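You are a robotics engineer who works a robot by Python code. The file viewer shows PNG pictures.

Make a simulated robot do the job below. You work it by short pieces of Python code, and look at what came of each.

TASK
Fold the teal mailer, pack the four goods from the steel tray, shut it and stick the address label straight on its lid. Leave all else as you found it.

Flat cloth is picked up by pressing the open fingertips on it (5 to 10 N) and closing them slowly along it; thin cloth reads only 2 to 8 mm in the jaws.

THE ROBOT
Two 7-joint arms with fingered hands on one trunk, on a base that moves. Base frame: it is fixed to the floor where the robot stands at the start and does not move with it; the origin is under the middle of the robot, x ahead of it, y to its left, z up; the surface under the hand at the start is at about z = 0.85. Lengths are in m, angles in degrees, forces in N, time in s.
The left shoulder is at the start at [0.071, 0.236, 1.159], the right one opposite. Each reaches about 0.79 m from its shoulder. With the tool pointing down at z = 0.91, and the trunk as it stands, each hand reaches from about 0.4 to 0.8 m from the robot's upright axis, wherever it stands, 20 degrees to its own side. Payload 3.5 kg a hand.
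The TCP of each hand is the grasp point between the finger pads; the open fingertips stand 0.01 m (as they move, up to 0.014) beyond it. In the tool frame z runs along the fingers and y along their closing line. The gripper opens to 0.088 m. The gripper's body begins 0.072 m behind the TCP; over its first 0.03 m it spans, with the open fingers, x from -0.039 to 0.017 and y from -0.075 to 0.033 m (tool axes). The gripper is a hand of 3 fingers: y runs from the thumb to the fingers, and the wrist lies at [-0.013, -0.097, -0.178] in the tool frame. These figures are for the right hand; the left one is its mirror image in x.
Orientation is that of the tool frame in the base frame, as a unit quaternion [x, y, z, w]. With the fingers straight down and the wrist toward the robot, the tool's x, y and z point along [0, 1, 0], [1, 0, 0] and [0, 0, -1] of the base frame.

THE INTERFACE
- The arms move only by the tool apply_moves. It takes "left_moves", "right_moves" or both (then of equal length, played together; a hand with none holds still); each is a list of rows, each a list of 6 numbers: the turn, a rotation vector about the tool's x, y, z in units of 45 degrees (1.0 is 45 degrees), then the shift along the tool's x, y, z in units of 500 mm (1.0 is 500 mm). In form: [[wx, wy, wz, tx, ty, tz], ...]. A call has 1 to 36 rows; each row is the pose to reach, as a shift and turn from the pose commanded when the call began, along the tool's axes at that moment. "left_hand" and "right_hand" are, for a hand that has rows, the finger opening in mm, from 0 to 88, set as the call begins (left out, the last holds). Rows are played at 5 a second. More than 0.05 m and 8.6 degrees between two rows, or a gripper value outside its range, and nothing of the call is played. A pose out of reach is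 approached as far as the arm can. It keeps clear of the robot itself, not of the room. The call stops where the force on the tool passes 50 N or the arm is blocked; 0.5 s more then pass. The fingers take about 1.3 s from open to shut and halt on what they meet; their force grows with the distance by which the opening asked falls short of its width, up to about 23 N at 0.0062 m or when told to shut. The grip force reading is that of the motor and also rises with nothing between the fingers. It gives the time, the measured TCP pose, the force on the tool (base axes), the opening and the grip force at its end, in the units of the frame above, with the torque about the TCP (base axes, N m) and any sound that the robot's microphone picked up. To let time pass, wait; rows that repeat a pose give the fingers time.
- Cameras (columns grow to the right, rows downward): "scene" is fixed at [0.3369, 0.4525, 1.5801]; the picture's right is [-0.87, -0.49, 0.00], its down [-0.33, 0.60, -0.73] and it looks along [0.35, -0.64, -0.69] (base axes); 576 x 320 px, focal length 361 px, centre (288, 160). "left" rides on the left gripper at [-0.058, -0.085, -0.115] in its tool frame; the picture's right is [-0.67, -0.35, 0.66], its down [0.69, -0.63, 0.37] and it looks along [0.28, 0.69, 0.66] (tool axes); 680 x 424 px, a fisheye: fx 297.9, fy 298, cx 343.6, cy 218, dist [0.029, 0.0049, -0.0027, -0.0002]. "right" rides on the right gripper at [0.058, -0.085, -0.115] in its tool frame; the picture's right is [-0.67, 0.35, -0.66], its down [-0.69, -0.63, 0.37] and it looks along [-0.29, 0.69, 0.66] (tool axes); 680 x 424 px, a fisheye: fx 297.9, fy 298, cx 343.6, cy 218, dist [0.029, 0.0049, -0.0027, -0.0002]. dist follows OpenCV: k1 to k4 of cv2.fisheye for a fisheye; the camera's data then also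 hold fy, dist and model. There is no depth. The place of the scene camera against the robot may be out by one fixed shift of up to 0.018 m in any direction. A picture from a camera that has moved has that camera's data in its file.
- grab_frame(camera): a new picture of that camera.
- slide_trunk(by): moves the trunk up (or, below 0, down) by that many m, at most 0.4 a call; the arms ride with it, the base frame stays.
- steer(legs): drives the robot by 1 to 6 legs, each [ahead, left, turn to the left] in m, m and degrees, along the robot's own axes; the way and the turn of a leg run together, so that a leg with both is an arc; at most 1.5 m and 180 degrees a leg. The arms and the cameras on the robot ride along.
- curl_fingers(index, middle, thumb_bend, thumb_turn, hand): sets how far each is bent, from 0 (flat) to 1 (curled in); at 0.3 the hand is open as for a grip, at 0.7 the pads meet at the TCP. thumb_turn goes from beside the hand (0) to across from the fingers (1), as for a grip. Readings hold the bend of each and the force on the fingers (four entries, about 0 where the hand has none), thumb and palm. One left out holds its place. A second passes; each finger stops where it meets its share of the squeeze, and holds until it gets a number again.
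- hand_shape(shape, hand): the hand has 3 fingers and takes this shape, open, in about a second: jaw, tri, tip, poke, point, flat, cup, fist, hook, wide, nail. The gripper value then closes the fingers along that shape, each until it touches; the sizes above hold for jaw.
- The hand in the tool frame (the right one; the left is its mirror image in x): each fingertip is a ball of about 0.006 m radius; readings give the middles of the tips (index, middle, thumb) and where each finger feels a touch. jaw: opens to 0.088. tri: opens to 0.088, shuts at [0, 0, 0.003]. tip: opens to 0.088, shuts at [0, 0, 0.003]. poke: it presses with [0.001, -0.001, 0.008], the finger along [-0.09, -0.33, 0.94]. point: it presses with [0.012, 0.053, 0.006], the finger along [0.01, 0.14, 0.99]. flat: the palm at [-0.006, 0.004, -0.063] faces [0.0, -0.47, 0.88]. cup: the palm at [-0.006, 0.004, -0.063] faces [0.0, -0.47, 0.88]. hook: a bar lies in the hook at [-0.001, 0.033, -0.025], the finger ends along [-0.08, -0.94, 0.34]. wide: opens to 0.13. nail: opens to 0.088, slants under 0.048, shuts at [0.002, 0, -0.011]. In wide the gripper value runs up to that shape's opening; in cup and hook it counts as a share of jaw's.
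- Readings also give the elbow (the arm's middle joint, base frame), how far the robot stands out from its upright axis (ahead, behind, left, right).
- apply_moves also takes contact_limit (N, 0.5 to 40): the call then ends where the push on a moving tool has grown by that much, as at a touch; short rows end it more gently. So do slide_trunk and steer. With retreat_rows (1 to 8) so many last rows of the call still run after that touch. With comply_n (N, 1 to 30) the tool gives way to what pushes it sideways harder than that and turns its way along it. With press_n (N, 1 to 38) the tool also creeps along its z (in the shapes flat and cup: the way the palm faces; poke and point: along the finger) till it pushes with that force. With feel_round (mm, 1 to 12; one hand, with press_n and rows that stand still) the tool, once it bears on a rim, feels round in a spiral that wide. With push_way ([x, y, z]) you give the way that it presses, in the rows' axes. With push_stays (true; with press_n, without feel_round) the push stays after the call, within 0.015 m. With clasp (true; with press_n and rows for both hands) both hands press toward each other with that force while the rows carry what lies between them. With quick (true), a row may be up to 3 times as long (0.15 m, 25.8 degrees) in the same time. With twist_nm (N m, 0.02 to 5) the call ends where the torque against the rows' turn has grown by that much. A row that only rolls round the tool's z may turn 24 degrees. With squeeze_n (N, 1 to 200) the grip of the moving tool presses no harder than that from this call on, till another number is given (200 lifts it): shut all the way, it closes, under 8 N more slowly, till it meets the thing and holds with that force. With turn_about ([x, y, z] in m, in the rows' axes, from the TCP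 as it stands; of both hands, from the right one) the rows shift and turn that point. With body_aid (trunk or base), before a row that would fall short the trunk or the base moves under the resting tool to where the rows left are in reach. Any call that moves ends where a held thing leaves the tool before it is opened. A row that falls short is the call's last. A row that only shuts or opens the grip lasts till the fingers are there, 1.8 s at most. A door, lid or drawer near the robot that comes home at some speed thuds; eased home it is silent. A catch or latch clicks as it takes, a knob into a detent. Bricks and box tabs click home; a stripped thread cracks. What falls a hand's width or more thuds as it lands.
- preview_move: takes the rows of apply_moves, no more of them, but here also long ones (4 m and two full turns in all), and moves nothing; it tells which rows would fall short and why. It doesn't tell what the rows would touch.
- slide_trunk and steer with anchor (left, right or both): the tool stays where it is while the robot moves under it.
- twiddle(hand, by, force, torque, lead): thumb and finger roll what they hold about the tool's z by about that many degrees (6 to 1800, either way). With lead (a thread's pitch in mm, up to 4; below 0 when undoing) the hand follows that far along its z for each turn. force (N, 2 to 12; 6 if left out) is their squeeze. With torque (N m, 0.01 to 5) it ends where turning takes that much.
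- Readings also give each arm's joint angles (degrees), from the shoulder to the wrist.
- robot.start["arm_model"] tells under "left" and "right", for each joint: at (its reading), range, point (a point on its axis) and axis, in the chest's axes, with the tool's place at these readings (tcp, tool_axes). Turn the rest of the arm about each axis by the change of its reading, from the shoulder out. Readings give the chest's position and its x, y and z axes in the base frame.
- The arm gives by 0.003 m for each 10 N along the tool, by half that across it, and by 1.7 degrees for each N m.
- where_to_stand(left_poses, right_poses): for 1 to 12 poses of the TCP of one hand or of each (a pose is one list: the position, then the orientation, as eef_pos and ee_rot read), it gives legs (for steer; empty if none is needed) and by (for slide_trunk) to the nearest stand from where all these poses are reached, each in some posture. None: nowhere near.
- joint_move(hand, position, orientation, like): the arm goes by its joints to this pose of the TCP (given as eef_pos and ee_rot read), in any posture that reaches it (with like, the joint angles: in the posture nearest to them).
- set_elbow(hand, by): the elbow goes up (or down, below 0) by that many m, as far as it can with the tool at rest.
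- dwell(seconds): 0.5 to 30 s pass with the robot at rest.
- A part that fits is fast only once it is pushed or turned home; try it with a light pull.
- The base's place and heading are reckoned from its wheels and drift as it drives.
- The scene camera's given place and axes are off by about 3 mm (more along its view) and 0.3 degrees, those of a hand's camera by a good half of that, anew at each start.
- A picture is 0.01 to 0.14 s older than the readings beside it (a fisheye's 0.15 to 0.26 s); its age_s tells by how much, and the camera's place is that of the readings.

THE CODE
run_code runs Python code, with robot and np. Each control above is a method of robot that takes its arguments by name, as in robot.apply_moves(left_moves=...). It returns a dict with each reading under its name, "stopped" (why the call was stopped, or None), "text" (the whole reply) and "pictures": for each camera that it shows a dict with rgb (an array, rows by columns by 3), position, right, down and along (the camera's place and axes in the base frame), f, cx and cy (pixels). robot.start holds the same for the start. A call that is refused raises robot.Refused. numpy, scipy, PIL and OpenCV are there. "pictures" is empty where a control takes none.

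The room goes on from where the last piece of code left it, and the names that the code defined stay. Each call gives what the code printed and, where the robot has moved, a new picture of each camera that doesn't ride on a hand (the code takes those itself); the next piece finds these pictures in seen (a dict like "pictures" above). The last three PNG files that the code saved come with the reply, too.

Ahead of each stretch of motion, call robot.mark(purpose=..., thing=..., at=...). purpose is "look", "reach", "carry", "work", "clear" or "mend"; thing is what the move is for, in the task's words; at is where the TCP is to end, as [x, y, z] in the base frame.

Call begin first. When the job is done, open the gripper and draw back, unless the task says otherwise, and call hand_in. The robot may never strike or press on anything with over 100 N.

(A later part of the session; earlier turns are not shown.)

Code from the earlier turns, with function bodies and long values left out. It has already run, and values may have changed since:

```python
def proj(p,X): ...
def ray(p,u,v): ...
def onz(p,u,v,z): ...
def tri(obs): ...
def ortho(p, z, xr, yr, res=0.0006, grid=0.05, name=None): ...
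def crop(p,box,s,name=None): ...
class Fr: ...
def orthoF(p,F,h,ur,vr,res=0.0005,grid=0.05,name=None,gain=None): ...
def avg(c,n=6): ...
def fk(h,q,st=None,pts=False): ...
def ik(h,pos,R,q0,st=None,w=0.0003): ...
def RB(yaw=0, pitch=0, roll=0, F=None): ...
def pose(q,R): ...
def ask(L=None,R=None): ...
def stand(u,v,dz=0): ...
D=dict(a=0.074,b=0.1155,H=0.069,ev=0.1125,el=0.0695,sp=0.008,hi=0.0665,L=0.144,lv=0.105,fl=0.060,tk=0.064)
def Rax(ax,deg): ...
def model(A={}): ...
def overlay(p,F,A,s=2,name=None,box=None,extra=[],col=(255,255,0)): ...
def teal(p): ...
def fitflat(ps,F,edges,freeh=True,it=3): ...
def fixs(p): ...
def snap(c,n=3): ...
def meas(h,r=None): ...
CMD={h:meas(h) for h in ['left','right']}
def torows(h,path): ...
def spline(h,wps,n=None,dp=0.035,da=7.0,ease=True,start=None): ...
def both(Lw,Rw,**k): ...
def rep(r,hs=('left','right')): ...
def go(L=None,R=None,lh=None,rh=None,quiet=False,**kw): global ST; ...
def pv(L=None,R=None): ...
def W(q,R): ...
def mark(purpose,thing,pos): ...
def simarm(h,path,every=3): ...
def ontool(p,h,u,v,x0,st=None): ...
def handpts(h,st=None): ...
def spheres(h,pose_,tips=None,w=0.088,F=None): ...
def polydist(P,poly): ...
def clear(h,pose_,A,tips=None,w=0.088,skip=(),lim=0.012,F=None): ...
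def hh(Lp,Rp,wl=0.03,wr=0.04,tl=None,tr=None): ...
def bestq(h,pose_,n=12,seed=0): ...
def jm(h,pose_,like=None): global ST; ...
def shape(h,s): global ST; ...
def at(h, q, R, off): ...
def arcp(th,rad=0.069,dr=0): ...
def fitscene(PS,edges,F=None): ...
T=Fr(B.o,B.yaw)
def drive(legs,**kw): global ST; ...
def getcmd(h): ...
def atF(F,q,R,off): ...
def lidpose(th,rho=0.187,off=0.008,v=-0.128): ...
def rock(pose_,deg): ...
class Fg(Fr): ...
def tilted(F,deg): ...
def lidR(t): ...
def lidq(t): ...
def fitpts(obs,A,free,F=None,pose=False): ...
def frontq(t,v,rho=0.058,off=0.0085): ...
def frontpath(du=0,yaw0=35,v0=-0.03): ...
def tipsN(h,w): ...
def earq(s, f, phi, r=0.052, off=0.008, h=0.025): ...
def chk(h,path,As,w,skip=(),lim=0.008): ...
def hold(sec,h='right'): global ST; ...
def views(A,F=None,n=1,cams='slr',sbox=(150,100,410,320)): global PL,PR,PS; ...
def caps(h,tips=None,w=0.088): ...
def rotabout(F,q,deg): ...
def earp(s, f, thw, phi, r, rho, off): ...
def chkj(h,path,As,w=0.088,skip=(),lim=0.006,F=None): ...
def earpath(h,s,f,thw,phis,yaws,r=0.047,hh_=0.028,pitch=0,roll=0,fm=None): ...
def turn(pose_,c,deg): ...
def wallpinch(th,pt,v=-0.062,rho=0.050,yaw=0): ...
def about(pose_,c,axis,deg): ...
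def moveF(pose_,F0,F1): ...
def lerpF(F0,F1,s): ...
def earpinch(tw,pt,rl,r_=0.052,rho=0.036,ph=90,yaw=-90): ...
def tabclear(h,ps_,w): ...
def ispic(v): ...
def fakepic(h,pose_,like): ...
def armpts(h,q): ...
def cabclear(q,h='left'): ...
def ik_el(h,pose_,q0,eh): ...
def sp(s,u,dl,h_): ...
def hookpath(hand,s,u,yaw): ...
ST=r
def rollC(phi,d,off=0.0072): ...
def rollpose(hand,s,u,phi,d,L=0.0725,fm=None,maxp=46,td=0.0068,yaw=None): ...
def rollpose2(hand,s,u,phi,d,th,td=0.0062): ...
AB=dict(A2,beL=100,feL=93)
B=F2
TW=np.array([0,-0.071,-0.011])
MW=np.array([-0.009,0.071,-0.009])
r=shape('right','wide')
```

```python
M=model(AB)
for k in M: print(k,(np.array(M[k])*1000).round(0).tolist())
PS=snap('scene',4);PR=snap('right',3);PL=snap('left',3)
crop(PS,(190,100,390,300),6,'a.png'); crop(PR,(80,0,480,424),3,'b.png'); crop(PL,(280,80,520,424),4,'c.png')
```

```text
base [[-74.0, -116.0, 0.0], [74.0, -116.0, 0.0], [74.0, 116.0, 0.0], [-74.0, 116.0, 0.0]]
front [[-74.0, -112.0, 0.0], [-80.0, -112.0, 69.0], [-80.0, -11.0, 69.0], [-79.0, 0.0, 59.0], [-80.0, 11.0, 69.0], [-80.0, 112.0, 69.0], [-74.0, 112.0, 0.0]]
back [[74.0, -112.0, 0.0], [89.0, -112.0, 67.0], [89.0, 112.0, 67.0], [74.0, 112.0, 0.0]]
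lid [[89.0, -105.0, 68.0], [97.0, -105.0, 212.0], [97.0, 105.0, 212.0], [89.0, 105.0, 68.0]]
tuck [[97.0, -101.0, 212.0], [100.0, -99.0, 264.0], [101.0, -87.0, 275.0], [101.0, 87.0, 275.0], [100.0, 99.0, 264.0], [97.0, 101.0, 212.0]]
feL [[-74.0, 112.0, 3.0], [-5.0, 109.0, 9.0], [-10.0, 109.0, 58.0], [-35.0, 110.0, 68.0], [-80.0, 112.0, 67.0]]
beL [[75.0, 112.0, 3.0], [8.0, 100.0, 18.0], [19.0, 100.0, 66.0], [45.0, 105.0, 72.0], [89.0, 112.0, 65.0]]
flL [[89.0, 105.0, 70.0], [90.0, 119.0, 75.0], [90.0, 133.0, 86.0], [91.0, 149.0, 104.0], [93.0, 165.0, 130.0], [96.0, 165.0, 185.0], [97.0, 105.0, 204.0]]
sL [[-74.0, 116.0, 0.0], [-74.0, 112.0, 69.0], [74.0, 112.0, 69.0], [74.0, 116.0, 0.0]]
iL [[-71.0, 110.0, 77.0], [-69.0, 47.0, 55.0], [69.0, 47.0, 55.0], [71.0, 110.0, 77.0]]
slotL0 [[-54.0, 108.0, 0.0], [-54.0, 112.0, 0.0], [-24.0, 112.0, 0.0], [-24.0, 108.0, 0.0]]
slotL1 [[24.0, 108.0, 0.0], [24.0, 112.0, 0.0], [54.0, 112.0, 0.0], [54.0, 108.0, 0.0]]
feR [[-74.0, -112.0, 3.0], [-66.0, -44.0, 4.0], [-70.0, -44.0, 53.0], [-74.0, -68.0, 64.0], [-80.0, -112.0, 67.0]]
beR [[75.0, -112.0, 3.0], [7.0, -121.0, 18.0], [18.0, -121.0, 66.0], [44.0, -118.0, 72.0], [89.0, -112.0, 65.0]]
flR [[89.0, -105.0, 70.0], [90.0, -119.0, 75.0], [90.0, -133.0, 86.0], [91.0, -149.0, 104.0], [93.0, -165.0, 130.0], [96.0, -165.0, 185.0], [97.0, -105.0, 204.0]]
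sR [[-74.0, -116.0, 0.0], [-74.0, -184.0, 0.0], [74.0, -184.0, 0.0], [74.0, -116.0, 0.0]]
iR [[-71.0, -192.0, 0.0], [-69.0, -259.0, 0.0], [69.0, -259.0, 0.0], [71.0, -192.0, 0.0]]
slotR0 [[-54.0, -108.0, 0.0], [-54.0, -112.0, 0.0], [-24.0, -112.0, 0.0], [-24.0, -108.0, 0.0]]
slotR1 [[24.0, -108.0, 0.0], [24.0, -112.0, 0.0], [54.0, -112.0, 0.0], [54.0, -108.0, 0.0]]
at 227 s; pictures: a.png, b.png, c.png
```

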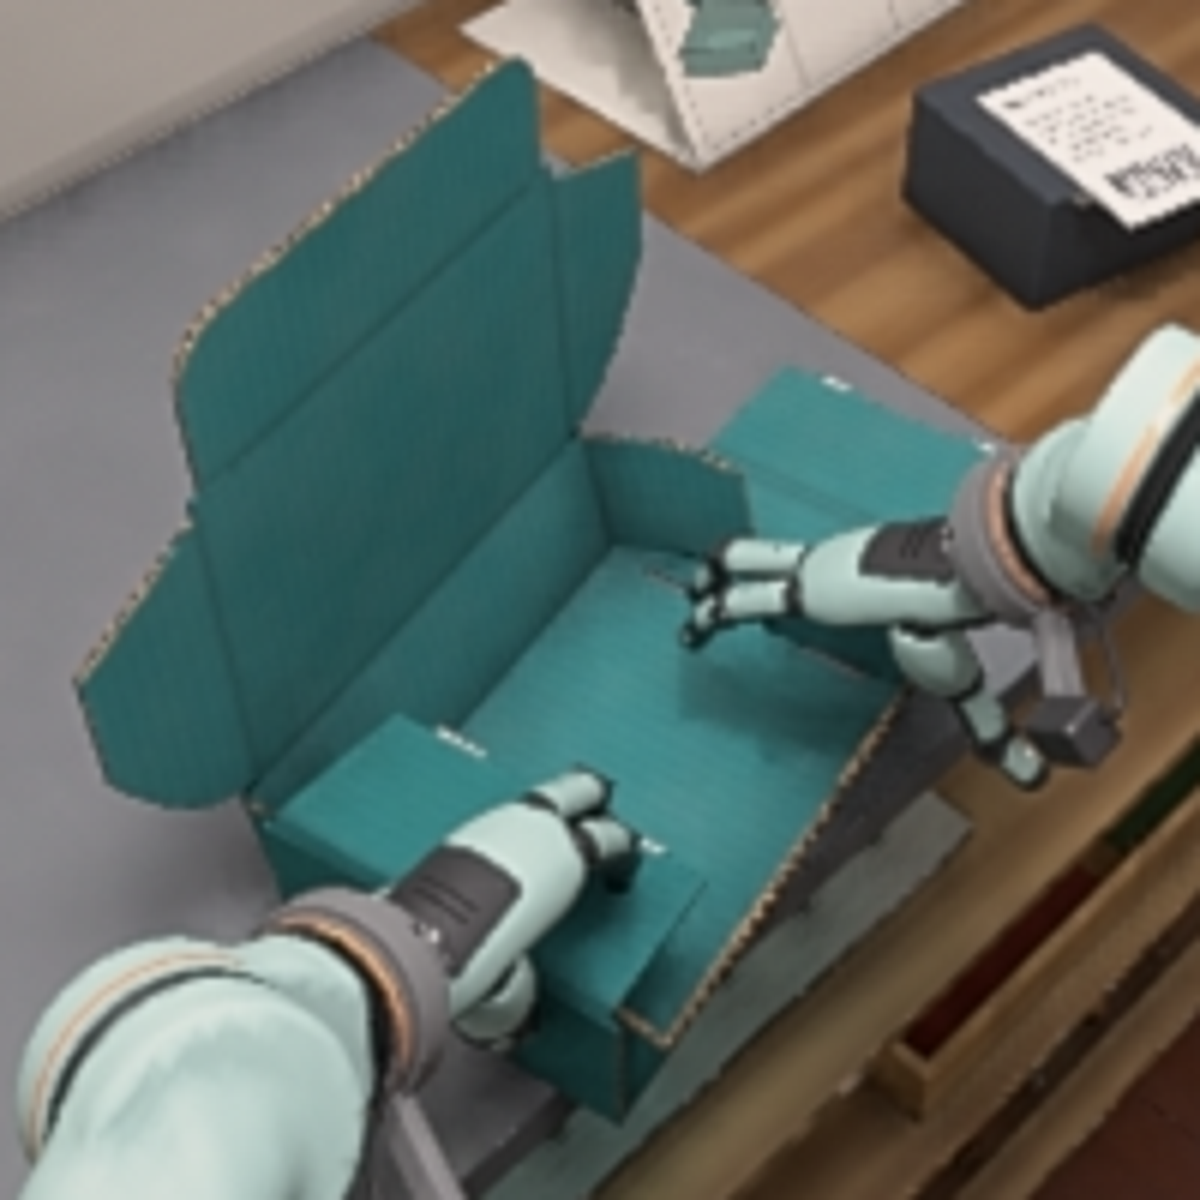

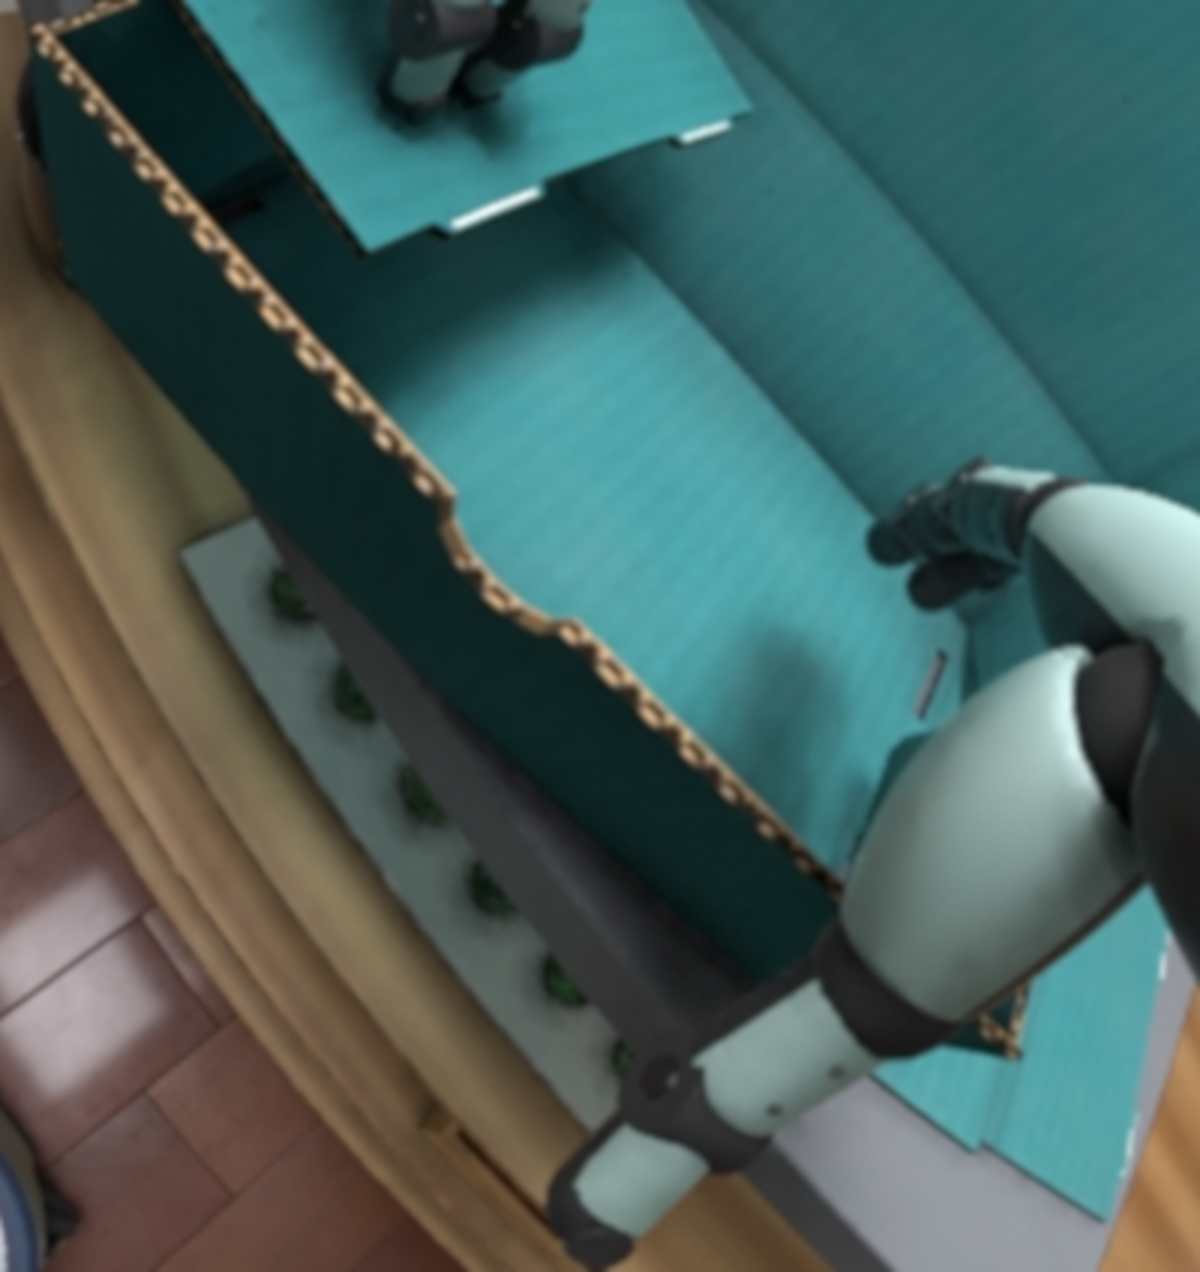

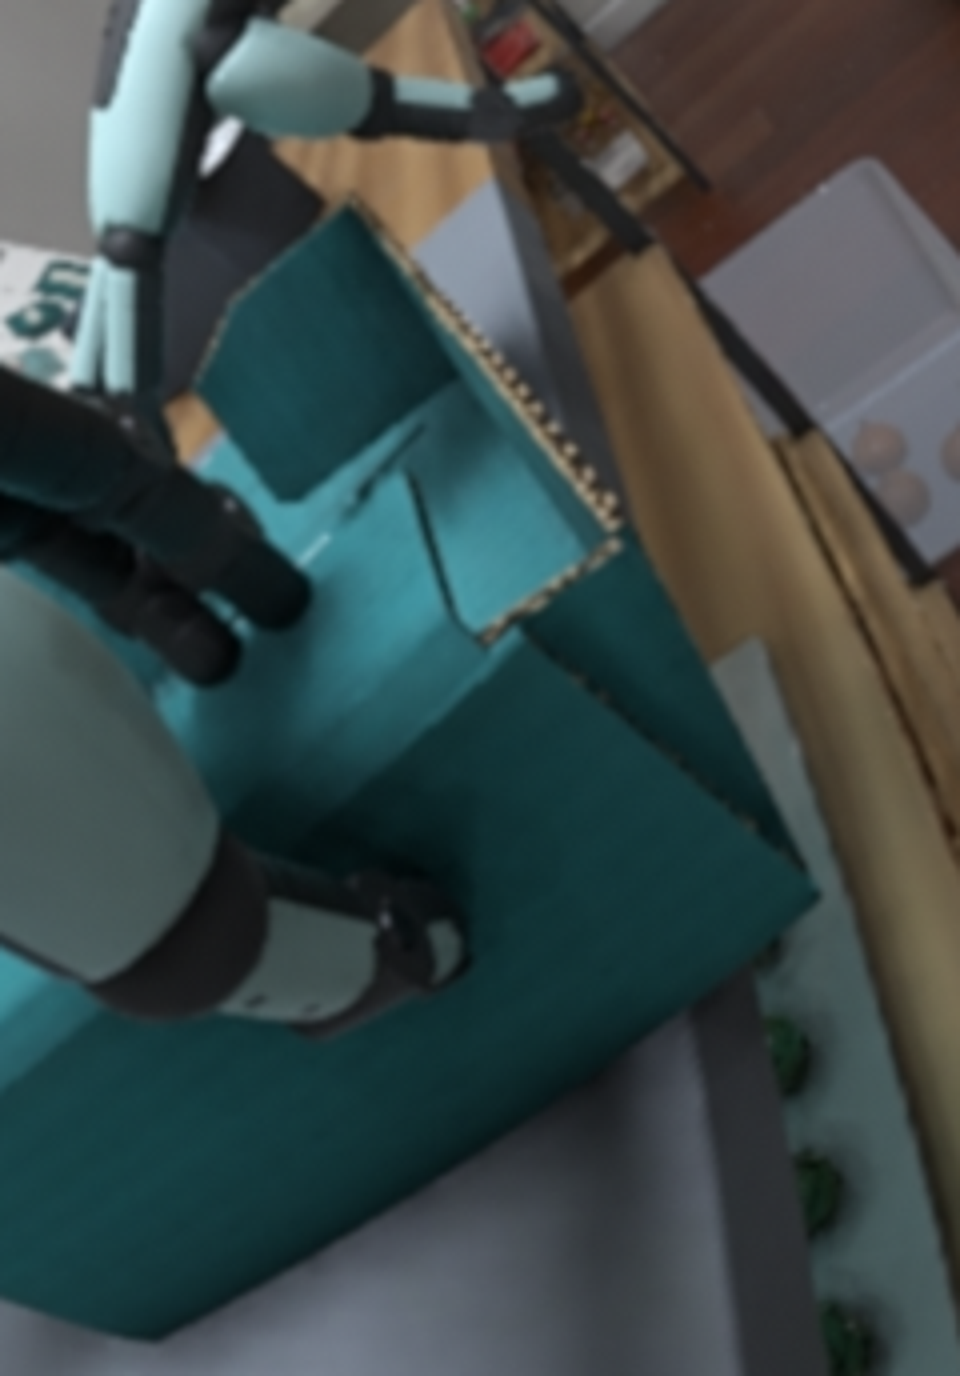

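```python
S=lambda x,y:(190+x/6,100+y/6); Rr_=lambda x,y:(80+x/3,y/3); Lf=lambda x,y:(280+x/4,80+y/4)
obs=[(PS,'iR',2,*S(790,367)),(PS,'base',1,*S(615,547)),(PS,'base',3,*S(615,1120)),(PS,'front',5,*S(668,1042)),(PS,'back',1,*S(583,438)),(PS,'back',2,*S(250,795)),
(PS,'beR',2,*S(742,472)),(PS,'beR',3,*S(690,447)),(PS,'flR',5,*S(638,152)),(PS,'flL',5,*S(78,685)),(PS,'lid',1,*S(553,170)),(PS,'iL',2,*S(400,712)),(PS,'iL',1,*S(705,880)),
(PR,'front',5,*Rr_(38,32)),(PR,'front',1,*Rr_(1016,1055)),(PR,'iR',1,*Rr_(1103,1220)),(PR,'sR',1,*Rr_(975,1150)),(PR,'base',1,*Rr_(966,618)),(PR,'iL',1,*Rr_(368,252)),(PR,'iL',2,*Rr_(753,108)),
(PL,'base',3,*Lf(820,895)),(PL,'front',1,*Lf(352,202)),(PL,'front',5,*Lf(620,535)),(PL,'feR',2,*Lf(195,385)),(PL,'feR',3,*Lf(235,298)),(PL,'sL',1,*Lf(520,625))]
A=dict(AB); A['feR']=100; A['front']=73
A2,F2=fitpts(obs,A,['front','back','lid','beR','feR','sL','iL'],pose=True)
B=F2; AB=A2; views(AB)
print(T.l(B.o),B.yaw-T.yaw)
```

```text
{'front': np.float64(75.5), 'back': np.float64(77.2), 'lid': np.float64(9.0), 'beR': np.float64(73.9), 'feR': np.float64(108.8), 'sL': np.float64(89.4), 'iL': np.float64(101.4), 'du': np.float64(0.7), 'dv': np.float64(-8.5), 'dyaw': np.float64(-0.5)} res mm [4. 0. 1. 0. 2. 1. 1. 1. 0. 2. 0. 2. 1. 0. 2. 0. 0. 2. 2. 0. 1. 0. 1. 0.
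 1. 1. 0. 0. 0. 1. 1. 3. 0. 0. 1. 6. 0. 0. 2. 1. 0. 3. 1. 2. 0. 0. 1. 1.
 0. 1. 2. 3.]
[-0.11818896 -0.01489551  0.        ] 12.669088645484159
at 227 s; pictures: a.png, b.png, c.png
```

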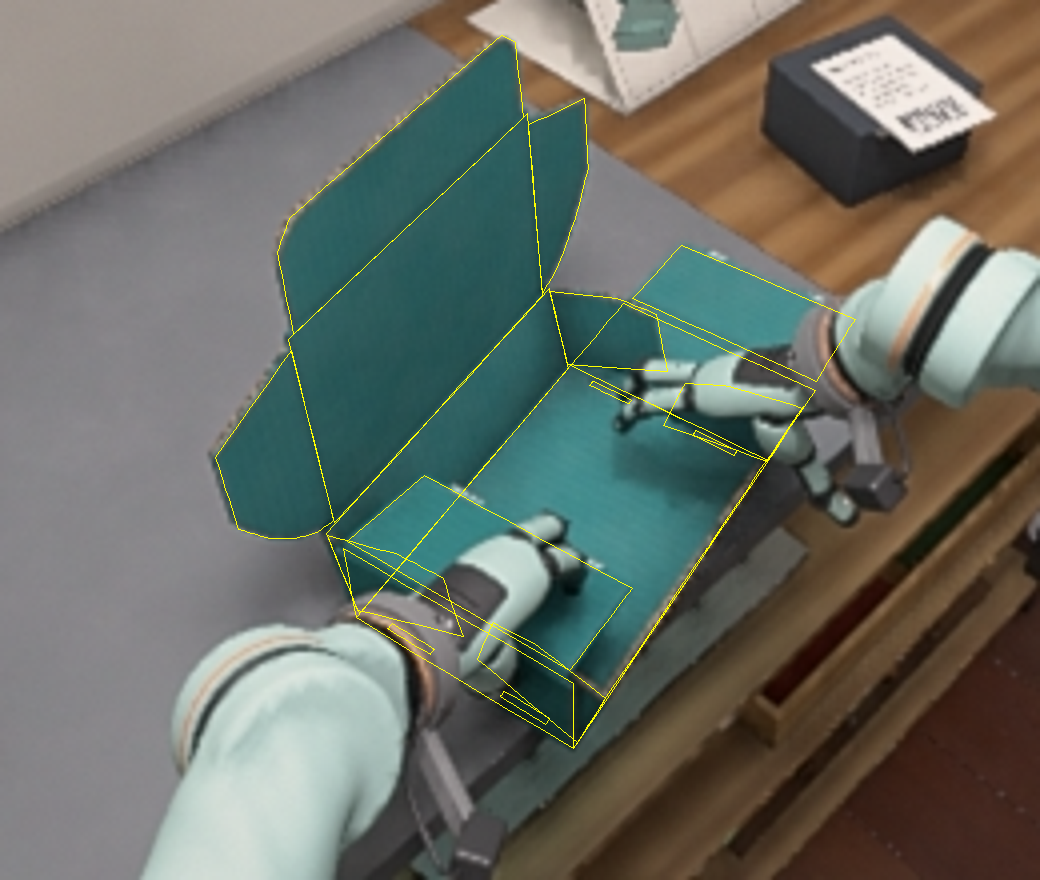

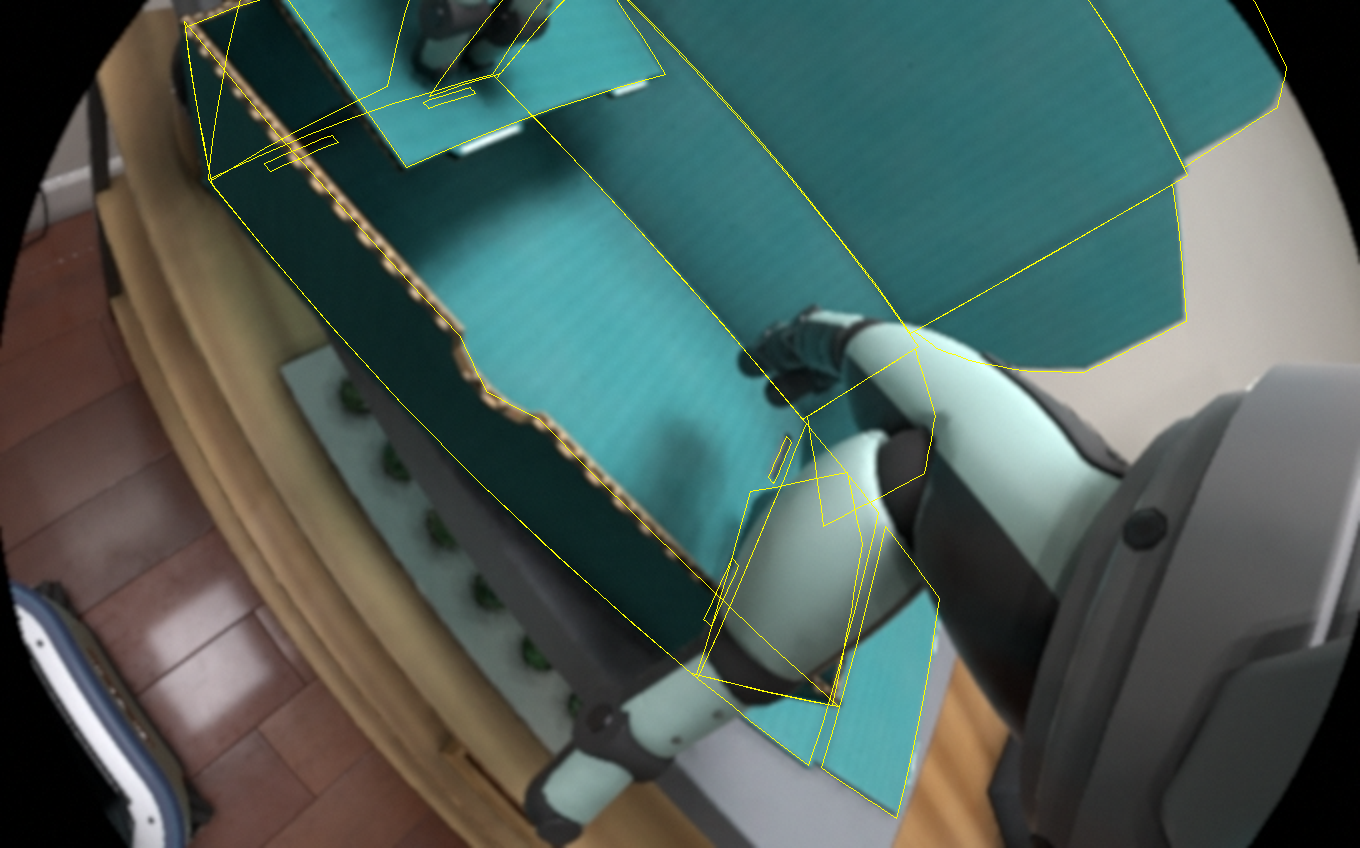

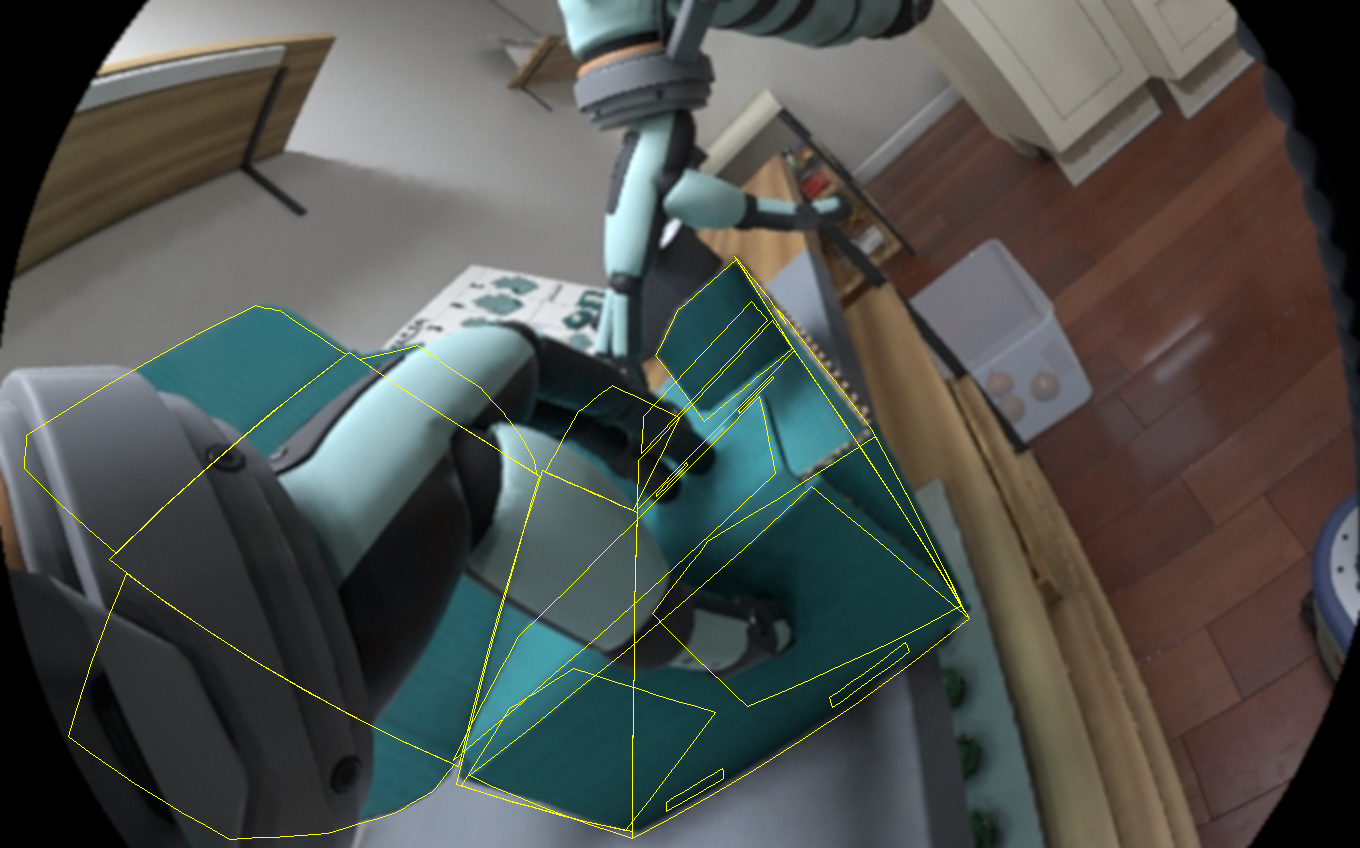

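```python
r=robot.preview_move(right_moves=[[0,0,0,0,0,0]]); print(r['text'][:700])
crop(PS,(275,160,335,210),16,'a.png')
overlay(PS,B,dict(AB,beR=80),16,'b.png',box=(275,160,335,210))
```

```text
every row is in reach
right fingertips at the last pose, as now bent (base frame): [[0.569, -0.04, 0.905], [0.569, -0.054, 0.904], [0.429, -0.04, 0.909]]
at 227 s; pictures: scene, a.png, b.png
```

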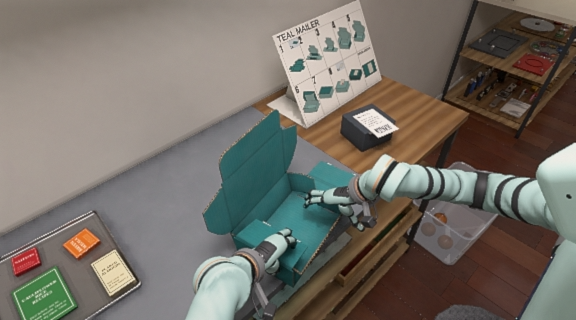

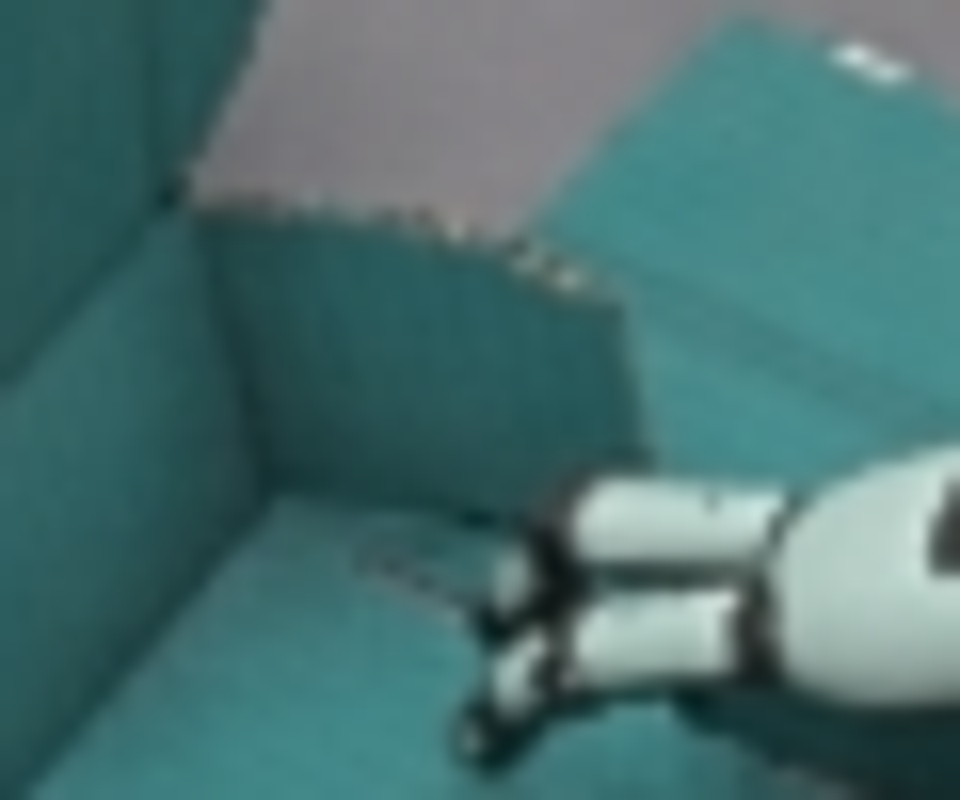

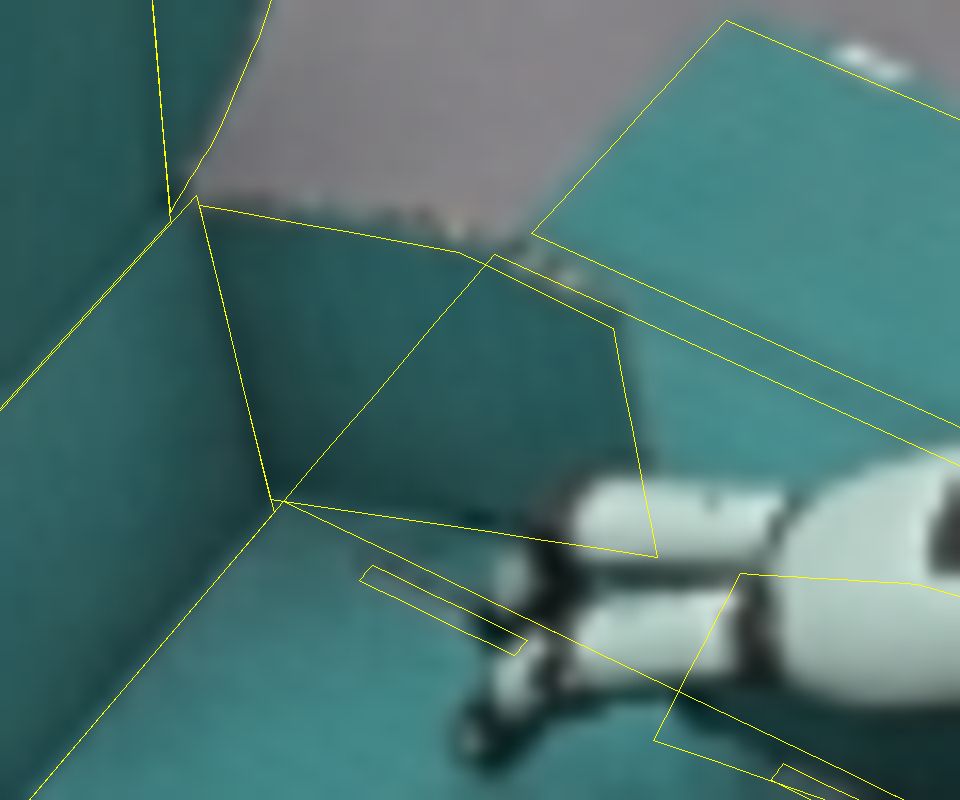

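```python
AB['beR']=77; AB['feR']=107
p,R_=meas('right'); tw=(np.array([[0.569,-0.04,0.905],[0.569,-0.054,0.904],[0.429,-0.04,0.909]])-CMD['right'][0])@R_; print(tw.round(4))
TIW=np.array([[0.005,0.070,-0.010],[-0.009,0.070,-0.010],[0,-0.070,-0.0135]])
def segd(a,b,c,d):
    s=np.linspace(0,1,40); P=a+np.outer(s,b-a); Q=c+np.outer(s,d-c); Dm=np.linalg.norm(P[:,None]-Q[None],axis=2); i,j=np.unravel_index(Dm.argmin(),Dm.shape); return Dm[i,j],s[i],Q[j]
def eargap(P,A):
    E=np.array(model(A)['beR']); t=B.l(P[0]+P[1]@TIW[1]); dip=B.l(P[0]+P[1]@(TIW[1]+[-0.001,-0.006,-0.018]))
    o=min([segd(t,dip,E[4],E[3]),segd(t,dip,E[3],E[2])],key=lambda x:x[0]); return round((o[0]-0.0065)*1000,1),round(o[1],2),o[2].round(4)
Rr=RB(-4,14,66)
for hz in (0.082,0.079,0.077):
    P=at('right',(0.0385,-0.117,hz),Rr,TIW[1])
    print(hz,'thumb',B.l(P[0]+Rr@TIW[2]).round(4),eargap(P,AB),clear('right',P,AB,tips=TIW,lim=0.01))
P_land=at('right',(0.0385,-0.117,0.077),Rr,TIW[1])
w1=at('right',(0.012,-0.075,0.088),RB(-2,8,22),TIW[1])
w2=at('right',(0.030,-0.110,0.094),RB(-4,14,58),TIW[1])
w3=at('right',(0.0365,-0.117,0.084),Rr,TIW[1])
path=spline('right',[w1,w2,w3])
for i,ps_ in enumerate(path): print(i,B.l(ps_[0]+ps_[1]@TIW[2]).round(3),clear('right',ps_,AB,tips=TIW,lim=0.008),tabclear('right',ps_,0.088),hh(CMD['left'],ps_,0.048,0.13,None,TIW))
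simarm('right',path)
```

```text
[[ 0.0044  0.07   -0.0101]
 [-0.0096  0.0704 -0.009 ]
 [ 0.0005 -0.07   -0.0119]]
0.082 thumb [-0.0993 -0.1069  0.0575] (np.float64(6.4), np.float64(0.08), array([ 0.0415, -0.1235,  0.0711])) {'front/thtip': 4, 'feR/thtip': 5, 'beR/f1tip': 7}
0.079 thumb [-0.0993 -0.1069  0.0545] (np.float64(3.8), np.float64(0.15), array([ 0.0401, -0.1238,  0.0708])) {'front/thtip': 4, 'feR/thtip': 6, 'beR/f1tip': 4}
0.077 thumb [-0.0993 -0.1069  0.0525] (np.float64(2.1), np.float64(0.21), array([ 0.0395, -0.1239,  0.0707])) {'front/thtip': 5, 'feR/thtip': 6, 'beR/f1b': 10, 'beR/f1tip': 3}
0 [-0.14  -0.061  0.063] {} (np.float64(0.043), 'f1tip') (106, 'f1b', 'f0a')
1 [-0.137 -0.061  0.067] {} (np.float64(0.051), 'f1tip') (112, 'f1b', 'f0a')
2 [-0.134 -0.062  0.072] {} (np.float64(0.058), 'thtip') (119, 'f1b', 'f0tip')
3 [-0.13  -0.063  0.075] {} (np.float64(0.061), 'thtip') (122, 'f1b', 'f0tip')
4 [-0.127 -0.064  0.075] {} (np.float64(0.061), 'thtip') (126, 'f1b', 'f0tip')
5 [-0.123 -0.067  0.075] {} (np.float64(0.062), 'thtip') (131, 'f1b', 'f0tip')
6 [-0.12  -0.073  0.075] {} (np.float64(0.062), 'thtip') (138, 'f1b', 'f0tip')
7 [-0.117 -0.08   0.074] {} (np.float64(0.062), 'thtip') (146, 'f1b', 'f0tip')
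8 [-0.114 -0.087  0.073] {} (np.float64(0.062), 'thtip') (154, 'f1b', 'f0tip')
9 [-0.111 -0.093  0.071] {} (np.float64(0.062), 'thtip') (162, 'f1b', 'f0tip')
10 [-0.108 -0.098  0.069] {} (np.float64(0.062), 'thtip') (168, 'f0b', 'thtip')
11 [-0.104 -0.103  0.065] {'front/thtip': 7} (np.float64(0.059), 'thtip') (172, 'f0b', 'thtip')
12 [-0.101 -0.107  0.059] {'front/thtip': 5, 'feR/thtip': 6} (np.float64(0.048), 'wrist') (175, 'f0b', 'thtip')
0 [  41.   36.  -33.  121.   66. -109.   80.] 0.0 0.0 elbow [-0.35 -0.27  0.11] wrist [-0.17 -0.08  0.23]
3 [ 35.  37. -24. 122.  64. -93.  74.] 0.0 0.0 elbow [-0.38 -0.28  0.09] wrist [-0.17 -0.12  0.22]
6 [ 27.  36. -15. 118.  69. -73.  59.] 0.0 0.0 elbow [-0.41 -0.28  0.07] wrist [-0.17 -0.18  0.2 ]
9 [ 22.  33.  -8. 108.  87. -60.  39.] 0.0 0.0 elbow [-0.43 -0.27  0.06] wrist [-0.17 -0.23  0.15]
12 [ 22.  27.  -3.  97. 106. -60.  22.] 0.0 0.0 elbow [-0.43 -0.24  0.04] wrist [-0.15 -0.26  0.11]
at 227 s; pictures: none, as the robot has not moved
```

```python
TIW[2]=[0,-0.070,-0.012]
w3=at('right',(0.0385,-0.117,0.083),Rr,TIW[1])
P_land=at('right',(0.0400,-0.117,0.071),Rr,TIW[1])
mark('reach','teal mailer back ear and front wall',P_land[0])
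r=go(R=spline('right',[w1,w2,w3]),quiet=True)
print(r['stopped'],r['right_force'],r['right_finger forces'])
if not r['stopped']:
    r=go(R=spline('right',[P_land],n=4,ease=False),contact_limit=2.0)
    getcmd('right')
rep(ST,['left']); views(AB)
```

```text
None [-2.4, 0.4, 7.7] [0.0, 0.0, 0.1, 0.1, 8.2, 0.0]
R tcp [-0.0301 -0.101   0.0718] err [0. 0. 0.] F [-1.8 -2.9  5.9] w 0.1295 g 0.1 ff [0.0, 0.0, 0.0, 0.1, 5.6, 0.0] 
   tips [[0.0341, -0.1151, 0.0964], [0.0389, -0.1209, 0.0841], [-0.1008, -0.1061, 0.0606]] q [22, 32, -7, 98, 107, -55, 24] elb [-0.43 -0.27  0.05]
t 230.7 | left_touch: [[-0.0048, 0.0268, 0.0076], [0.0086, 0.0305, 0.0103], [0.0005, -0.0231, 0.0049]] | right_touch: [-, -, [-0.0012, -0.0557, -0.0166]] | right joints allow a turn about the tool's z of: [140.0, -90.0] | stopped in row 2 (right hand): the force on the tool changed by as much as was asked; the commanded pose now lies on the row's line, as far along as the tool got
right cmd-meas [ 0.5  0.5 -2. ]
L tcp [-0.04    0.1005  0.064 ] err [-0.5  0.  -1. ] F [ 0.6 -0.3  1.7] w 0.0478 g 0.1 ff [1.1, 0.7, 0.0, 0.1, 0.5, 0.0] 
   tips [[-0.0449, 0.0711, 0.0721], [-0.0308, 0.0716, 0.0735], [-0.0405, 0.1262, 0.0499]] q [50, 53, -47, 108, 107, -46, -21] elb [-0.16  0.52  0.18]
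t 230.7 | left_touch: [[-0.0048, 0.0268, 0.0076], [0.0086, 0.0305, 0.0103], [0.0005, -0.0231, 0.0049]] | right_touch: [-, -, [-0.0012, -0.0557, -0.0166]] | right joints allow a turn about the tool's z of: [140.0, -90.0] | stopped in row 2 (right hand): the force on the tool changed by as much as was asked; the commanded pose now lies on the row's line, as far along as the tool got
at 231 s; pictures: scene, a.png, b.png, c.png
```

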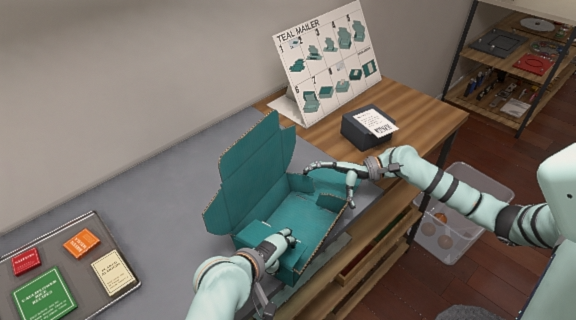

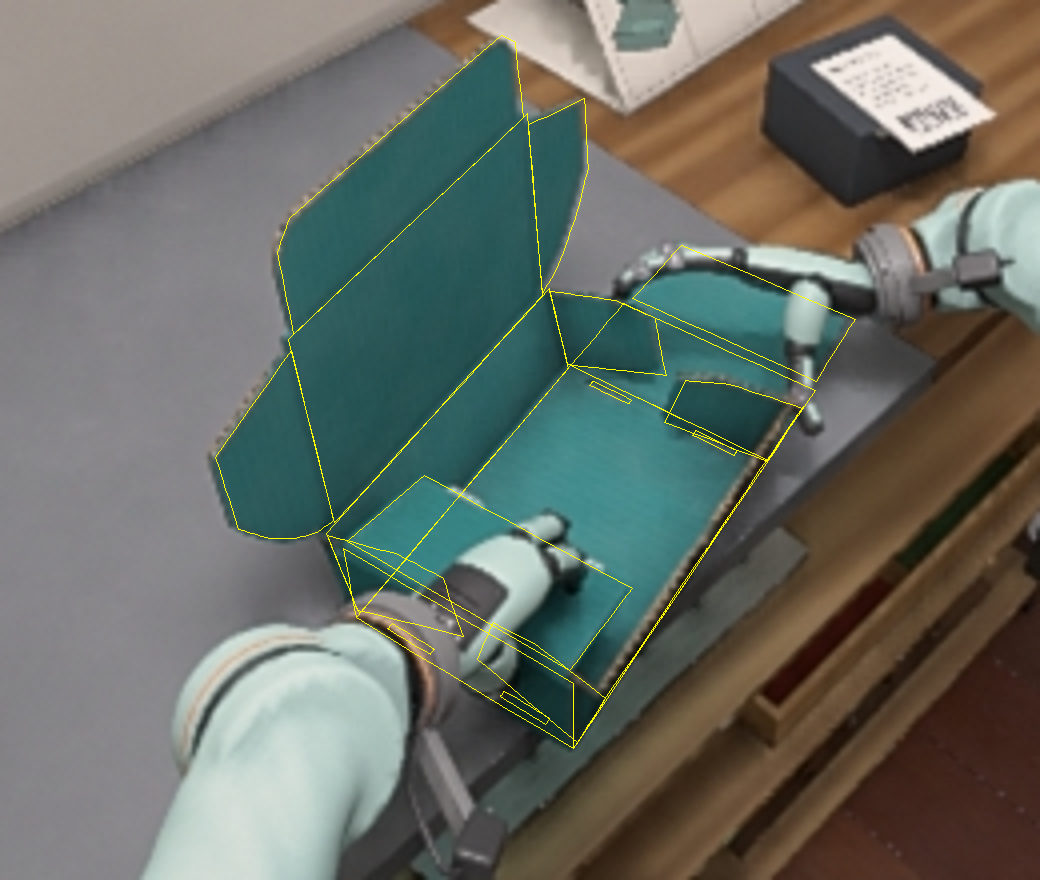

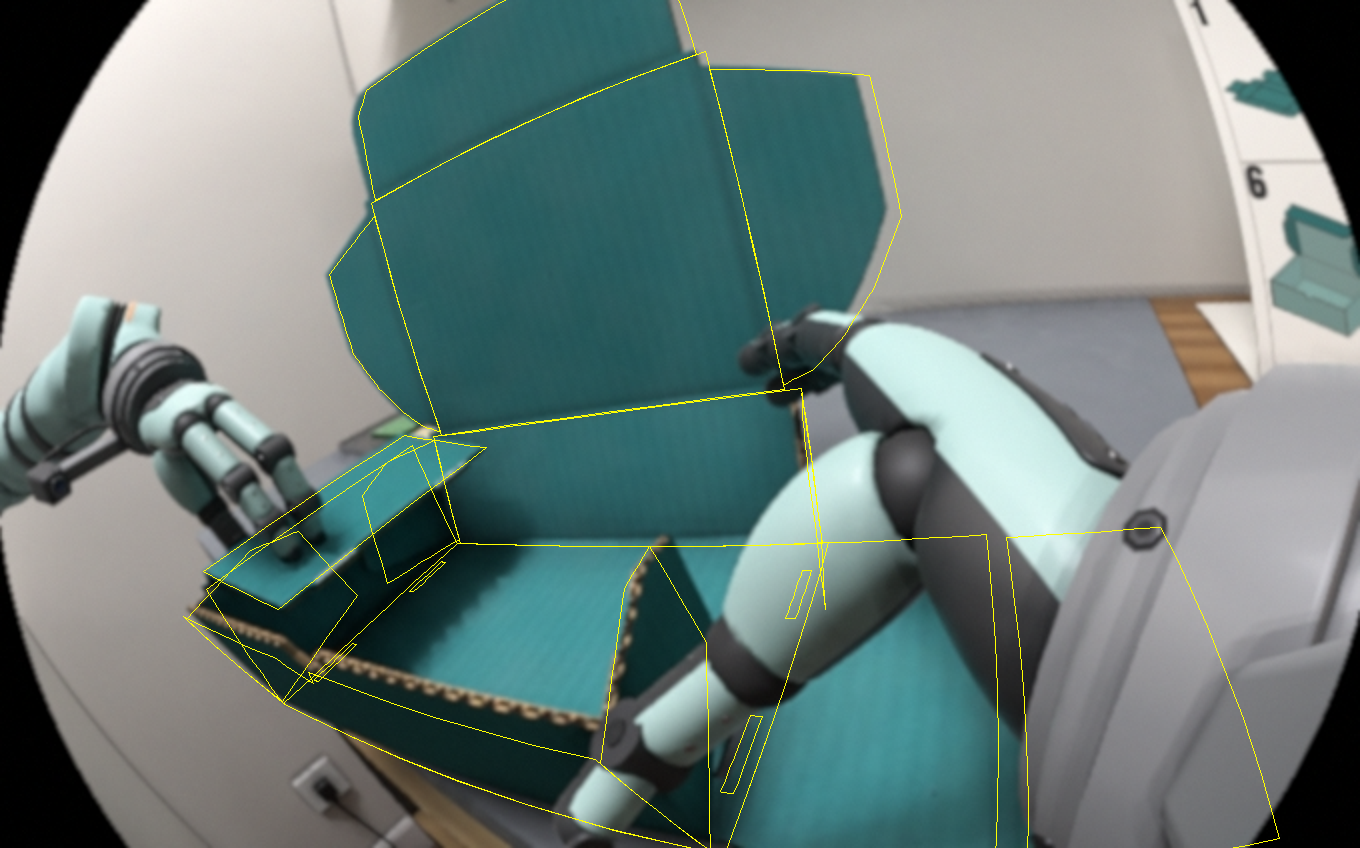

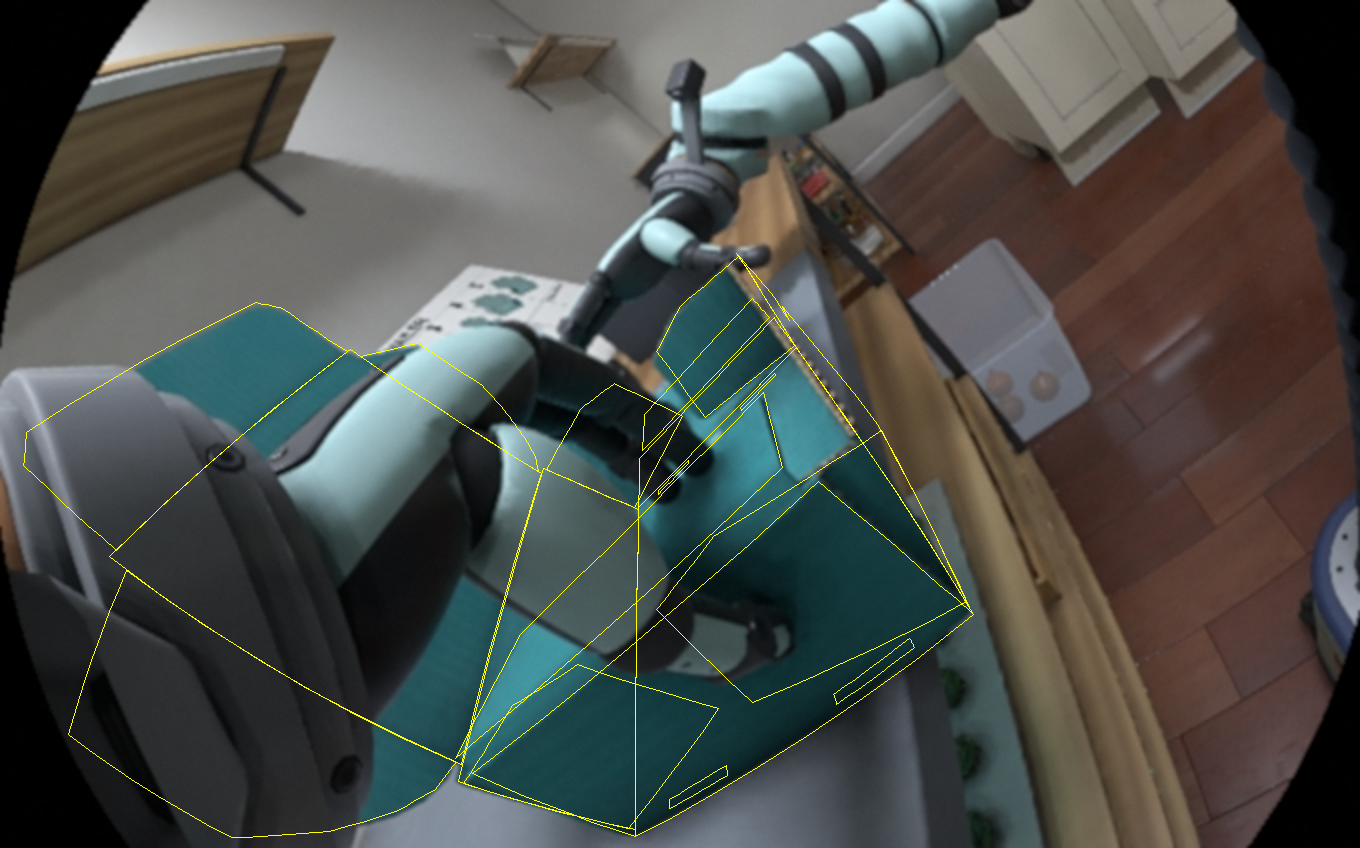

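```python
TIW=np.array(ST['right_fingertips']); print(TIW)
p,R_=meas('right'); tc=B.l(p+R_@np.array([-0.0012,-0.0557,-0.0166])); print('thumb contact',tc.round(4))
Rr=RB(-3.5,9,66)
Pa=at('right',(0.0395,-0.1165,0.0745),Rr,TIW[1]); print('thumb',B.l(Pa[0]+Rr@TIW[2]).round(4),'tc',B.l(Pa[0]+Rr@np.array([-0.0012,-0.0557,-0.0166])).round(4),eargap(Pa,AB))
mark('reach','teal mailer back ear',Pa[0])
r=go(R=spline('right',[Pa],n=3,ease=False)); AB['front']=81
views(AB,cams='sr')
```

```text
[[ 0.005   0.0689 -0.0123]
 [-0.0092  0.0712 -0.012 ]
 [ 0.0001 -0.0709 -0.0114]]
thumb contact [-0.0866 -0.1125  0.0649]
thumb [-0.1016 -0.1035  0.0604] tc [-0.0871 -0.1097  0.0637] (np.float64(-0.1), np.float64(0.28), array([ 0.0395, -0.1239,  0.0707]))
R tcp [-0.0322 -0.0977  0.0698] err [-1.8 -0.2  3. ] F [-0.5 -2.8 -0.9] w 0.1294 g 0.0 ff [0.0, 1.0, 0.1, 0.1, 2.1, 0.0] 
   tips [[0.0333, -0.1103, 0.0916], [0.0376, -0.1161, 0.0792], [-0.104, -0.1043, 0.0646]] q [23, 33, -8, 98, 107, -57, 26] elb [-0.43 -0.27  0.06]
t 232.1 | left_touch: [[-0.0057, 0.0266, 0.0085], -, [-0.0003, -0.0254, 0.0049]] | right_touch: [-, [-0.0139, 0.0732, -0.0143], [0.0043, -0.0566, -0.0156]] | right joints allow a turn about the tool's z of: [140.0, -90.0]
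at 232 s; pictures: scene, a.png, b.png
```

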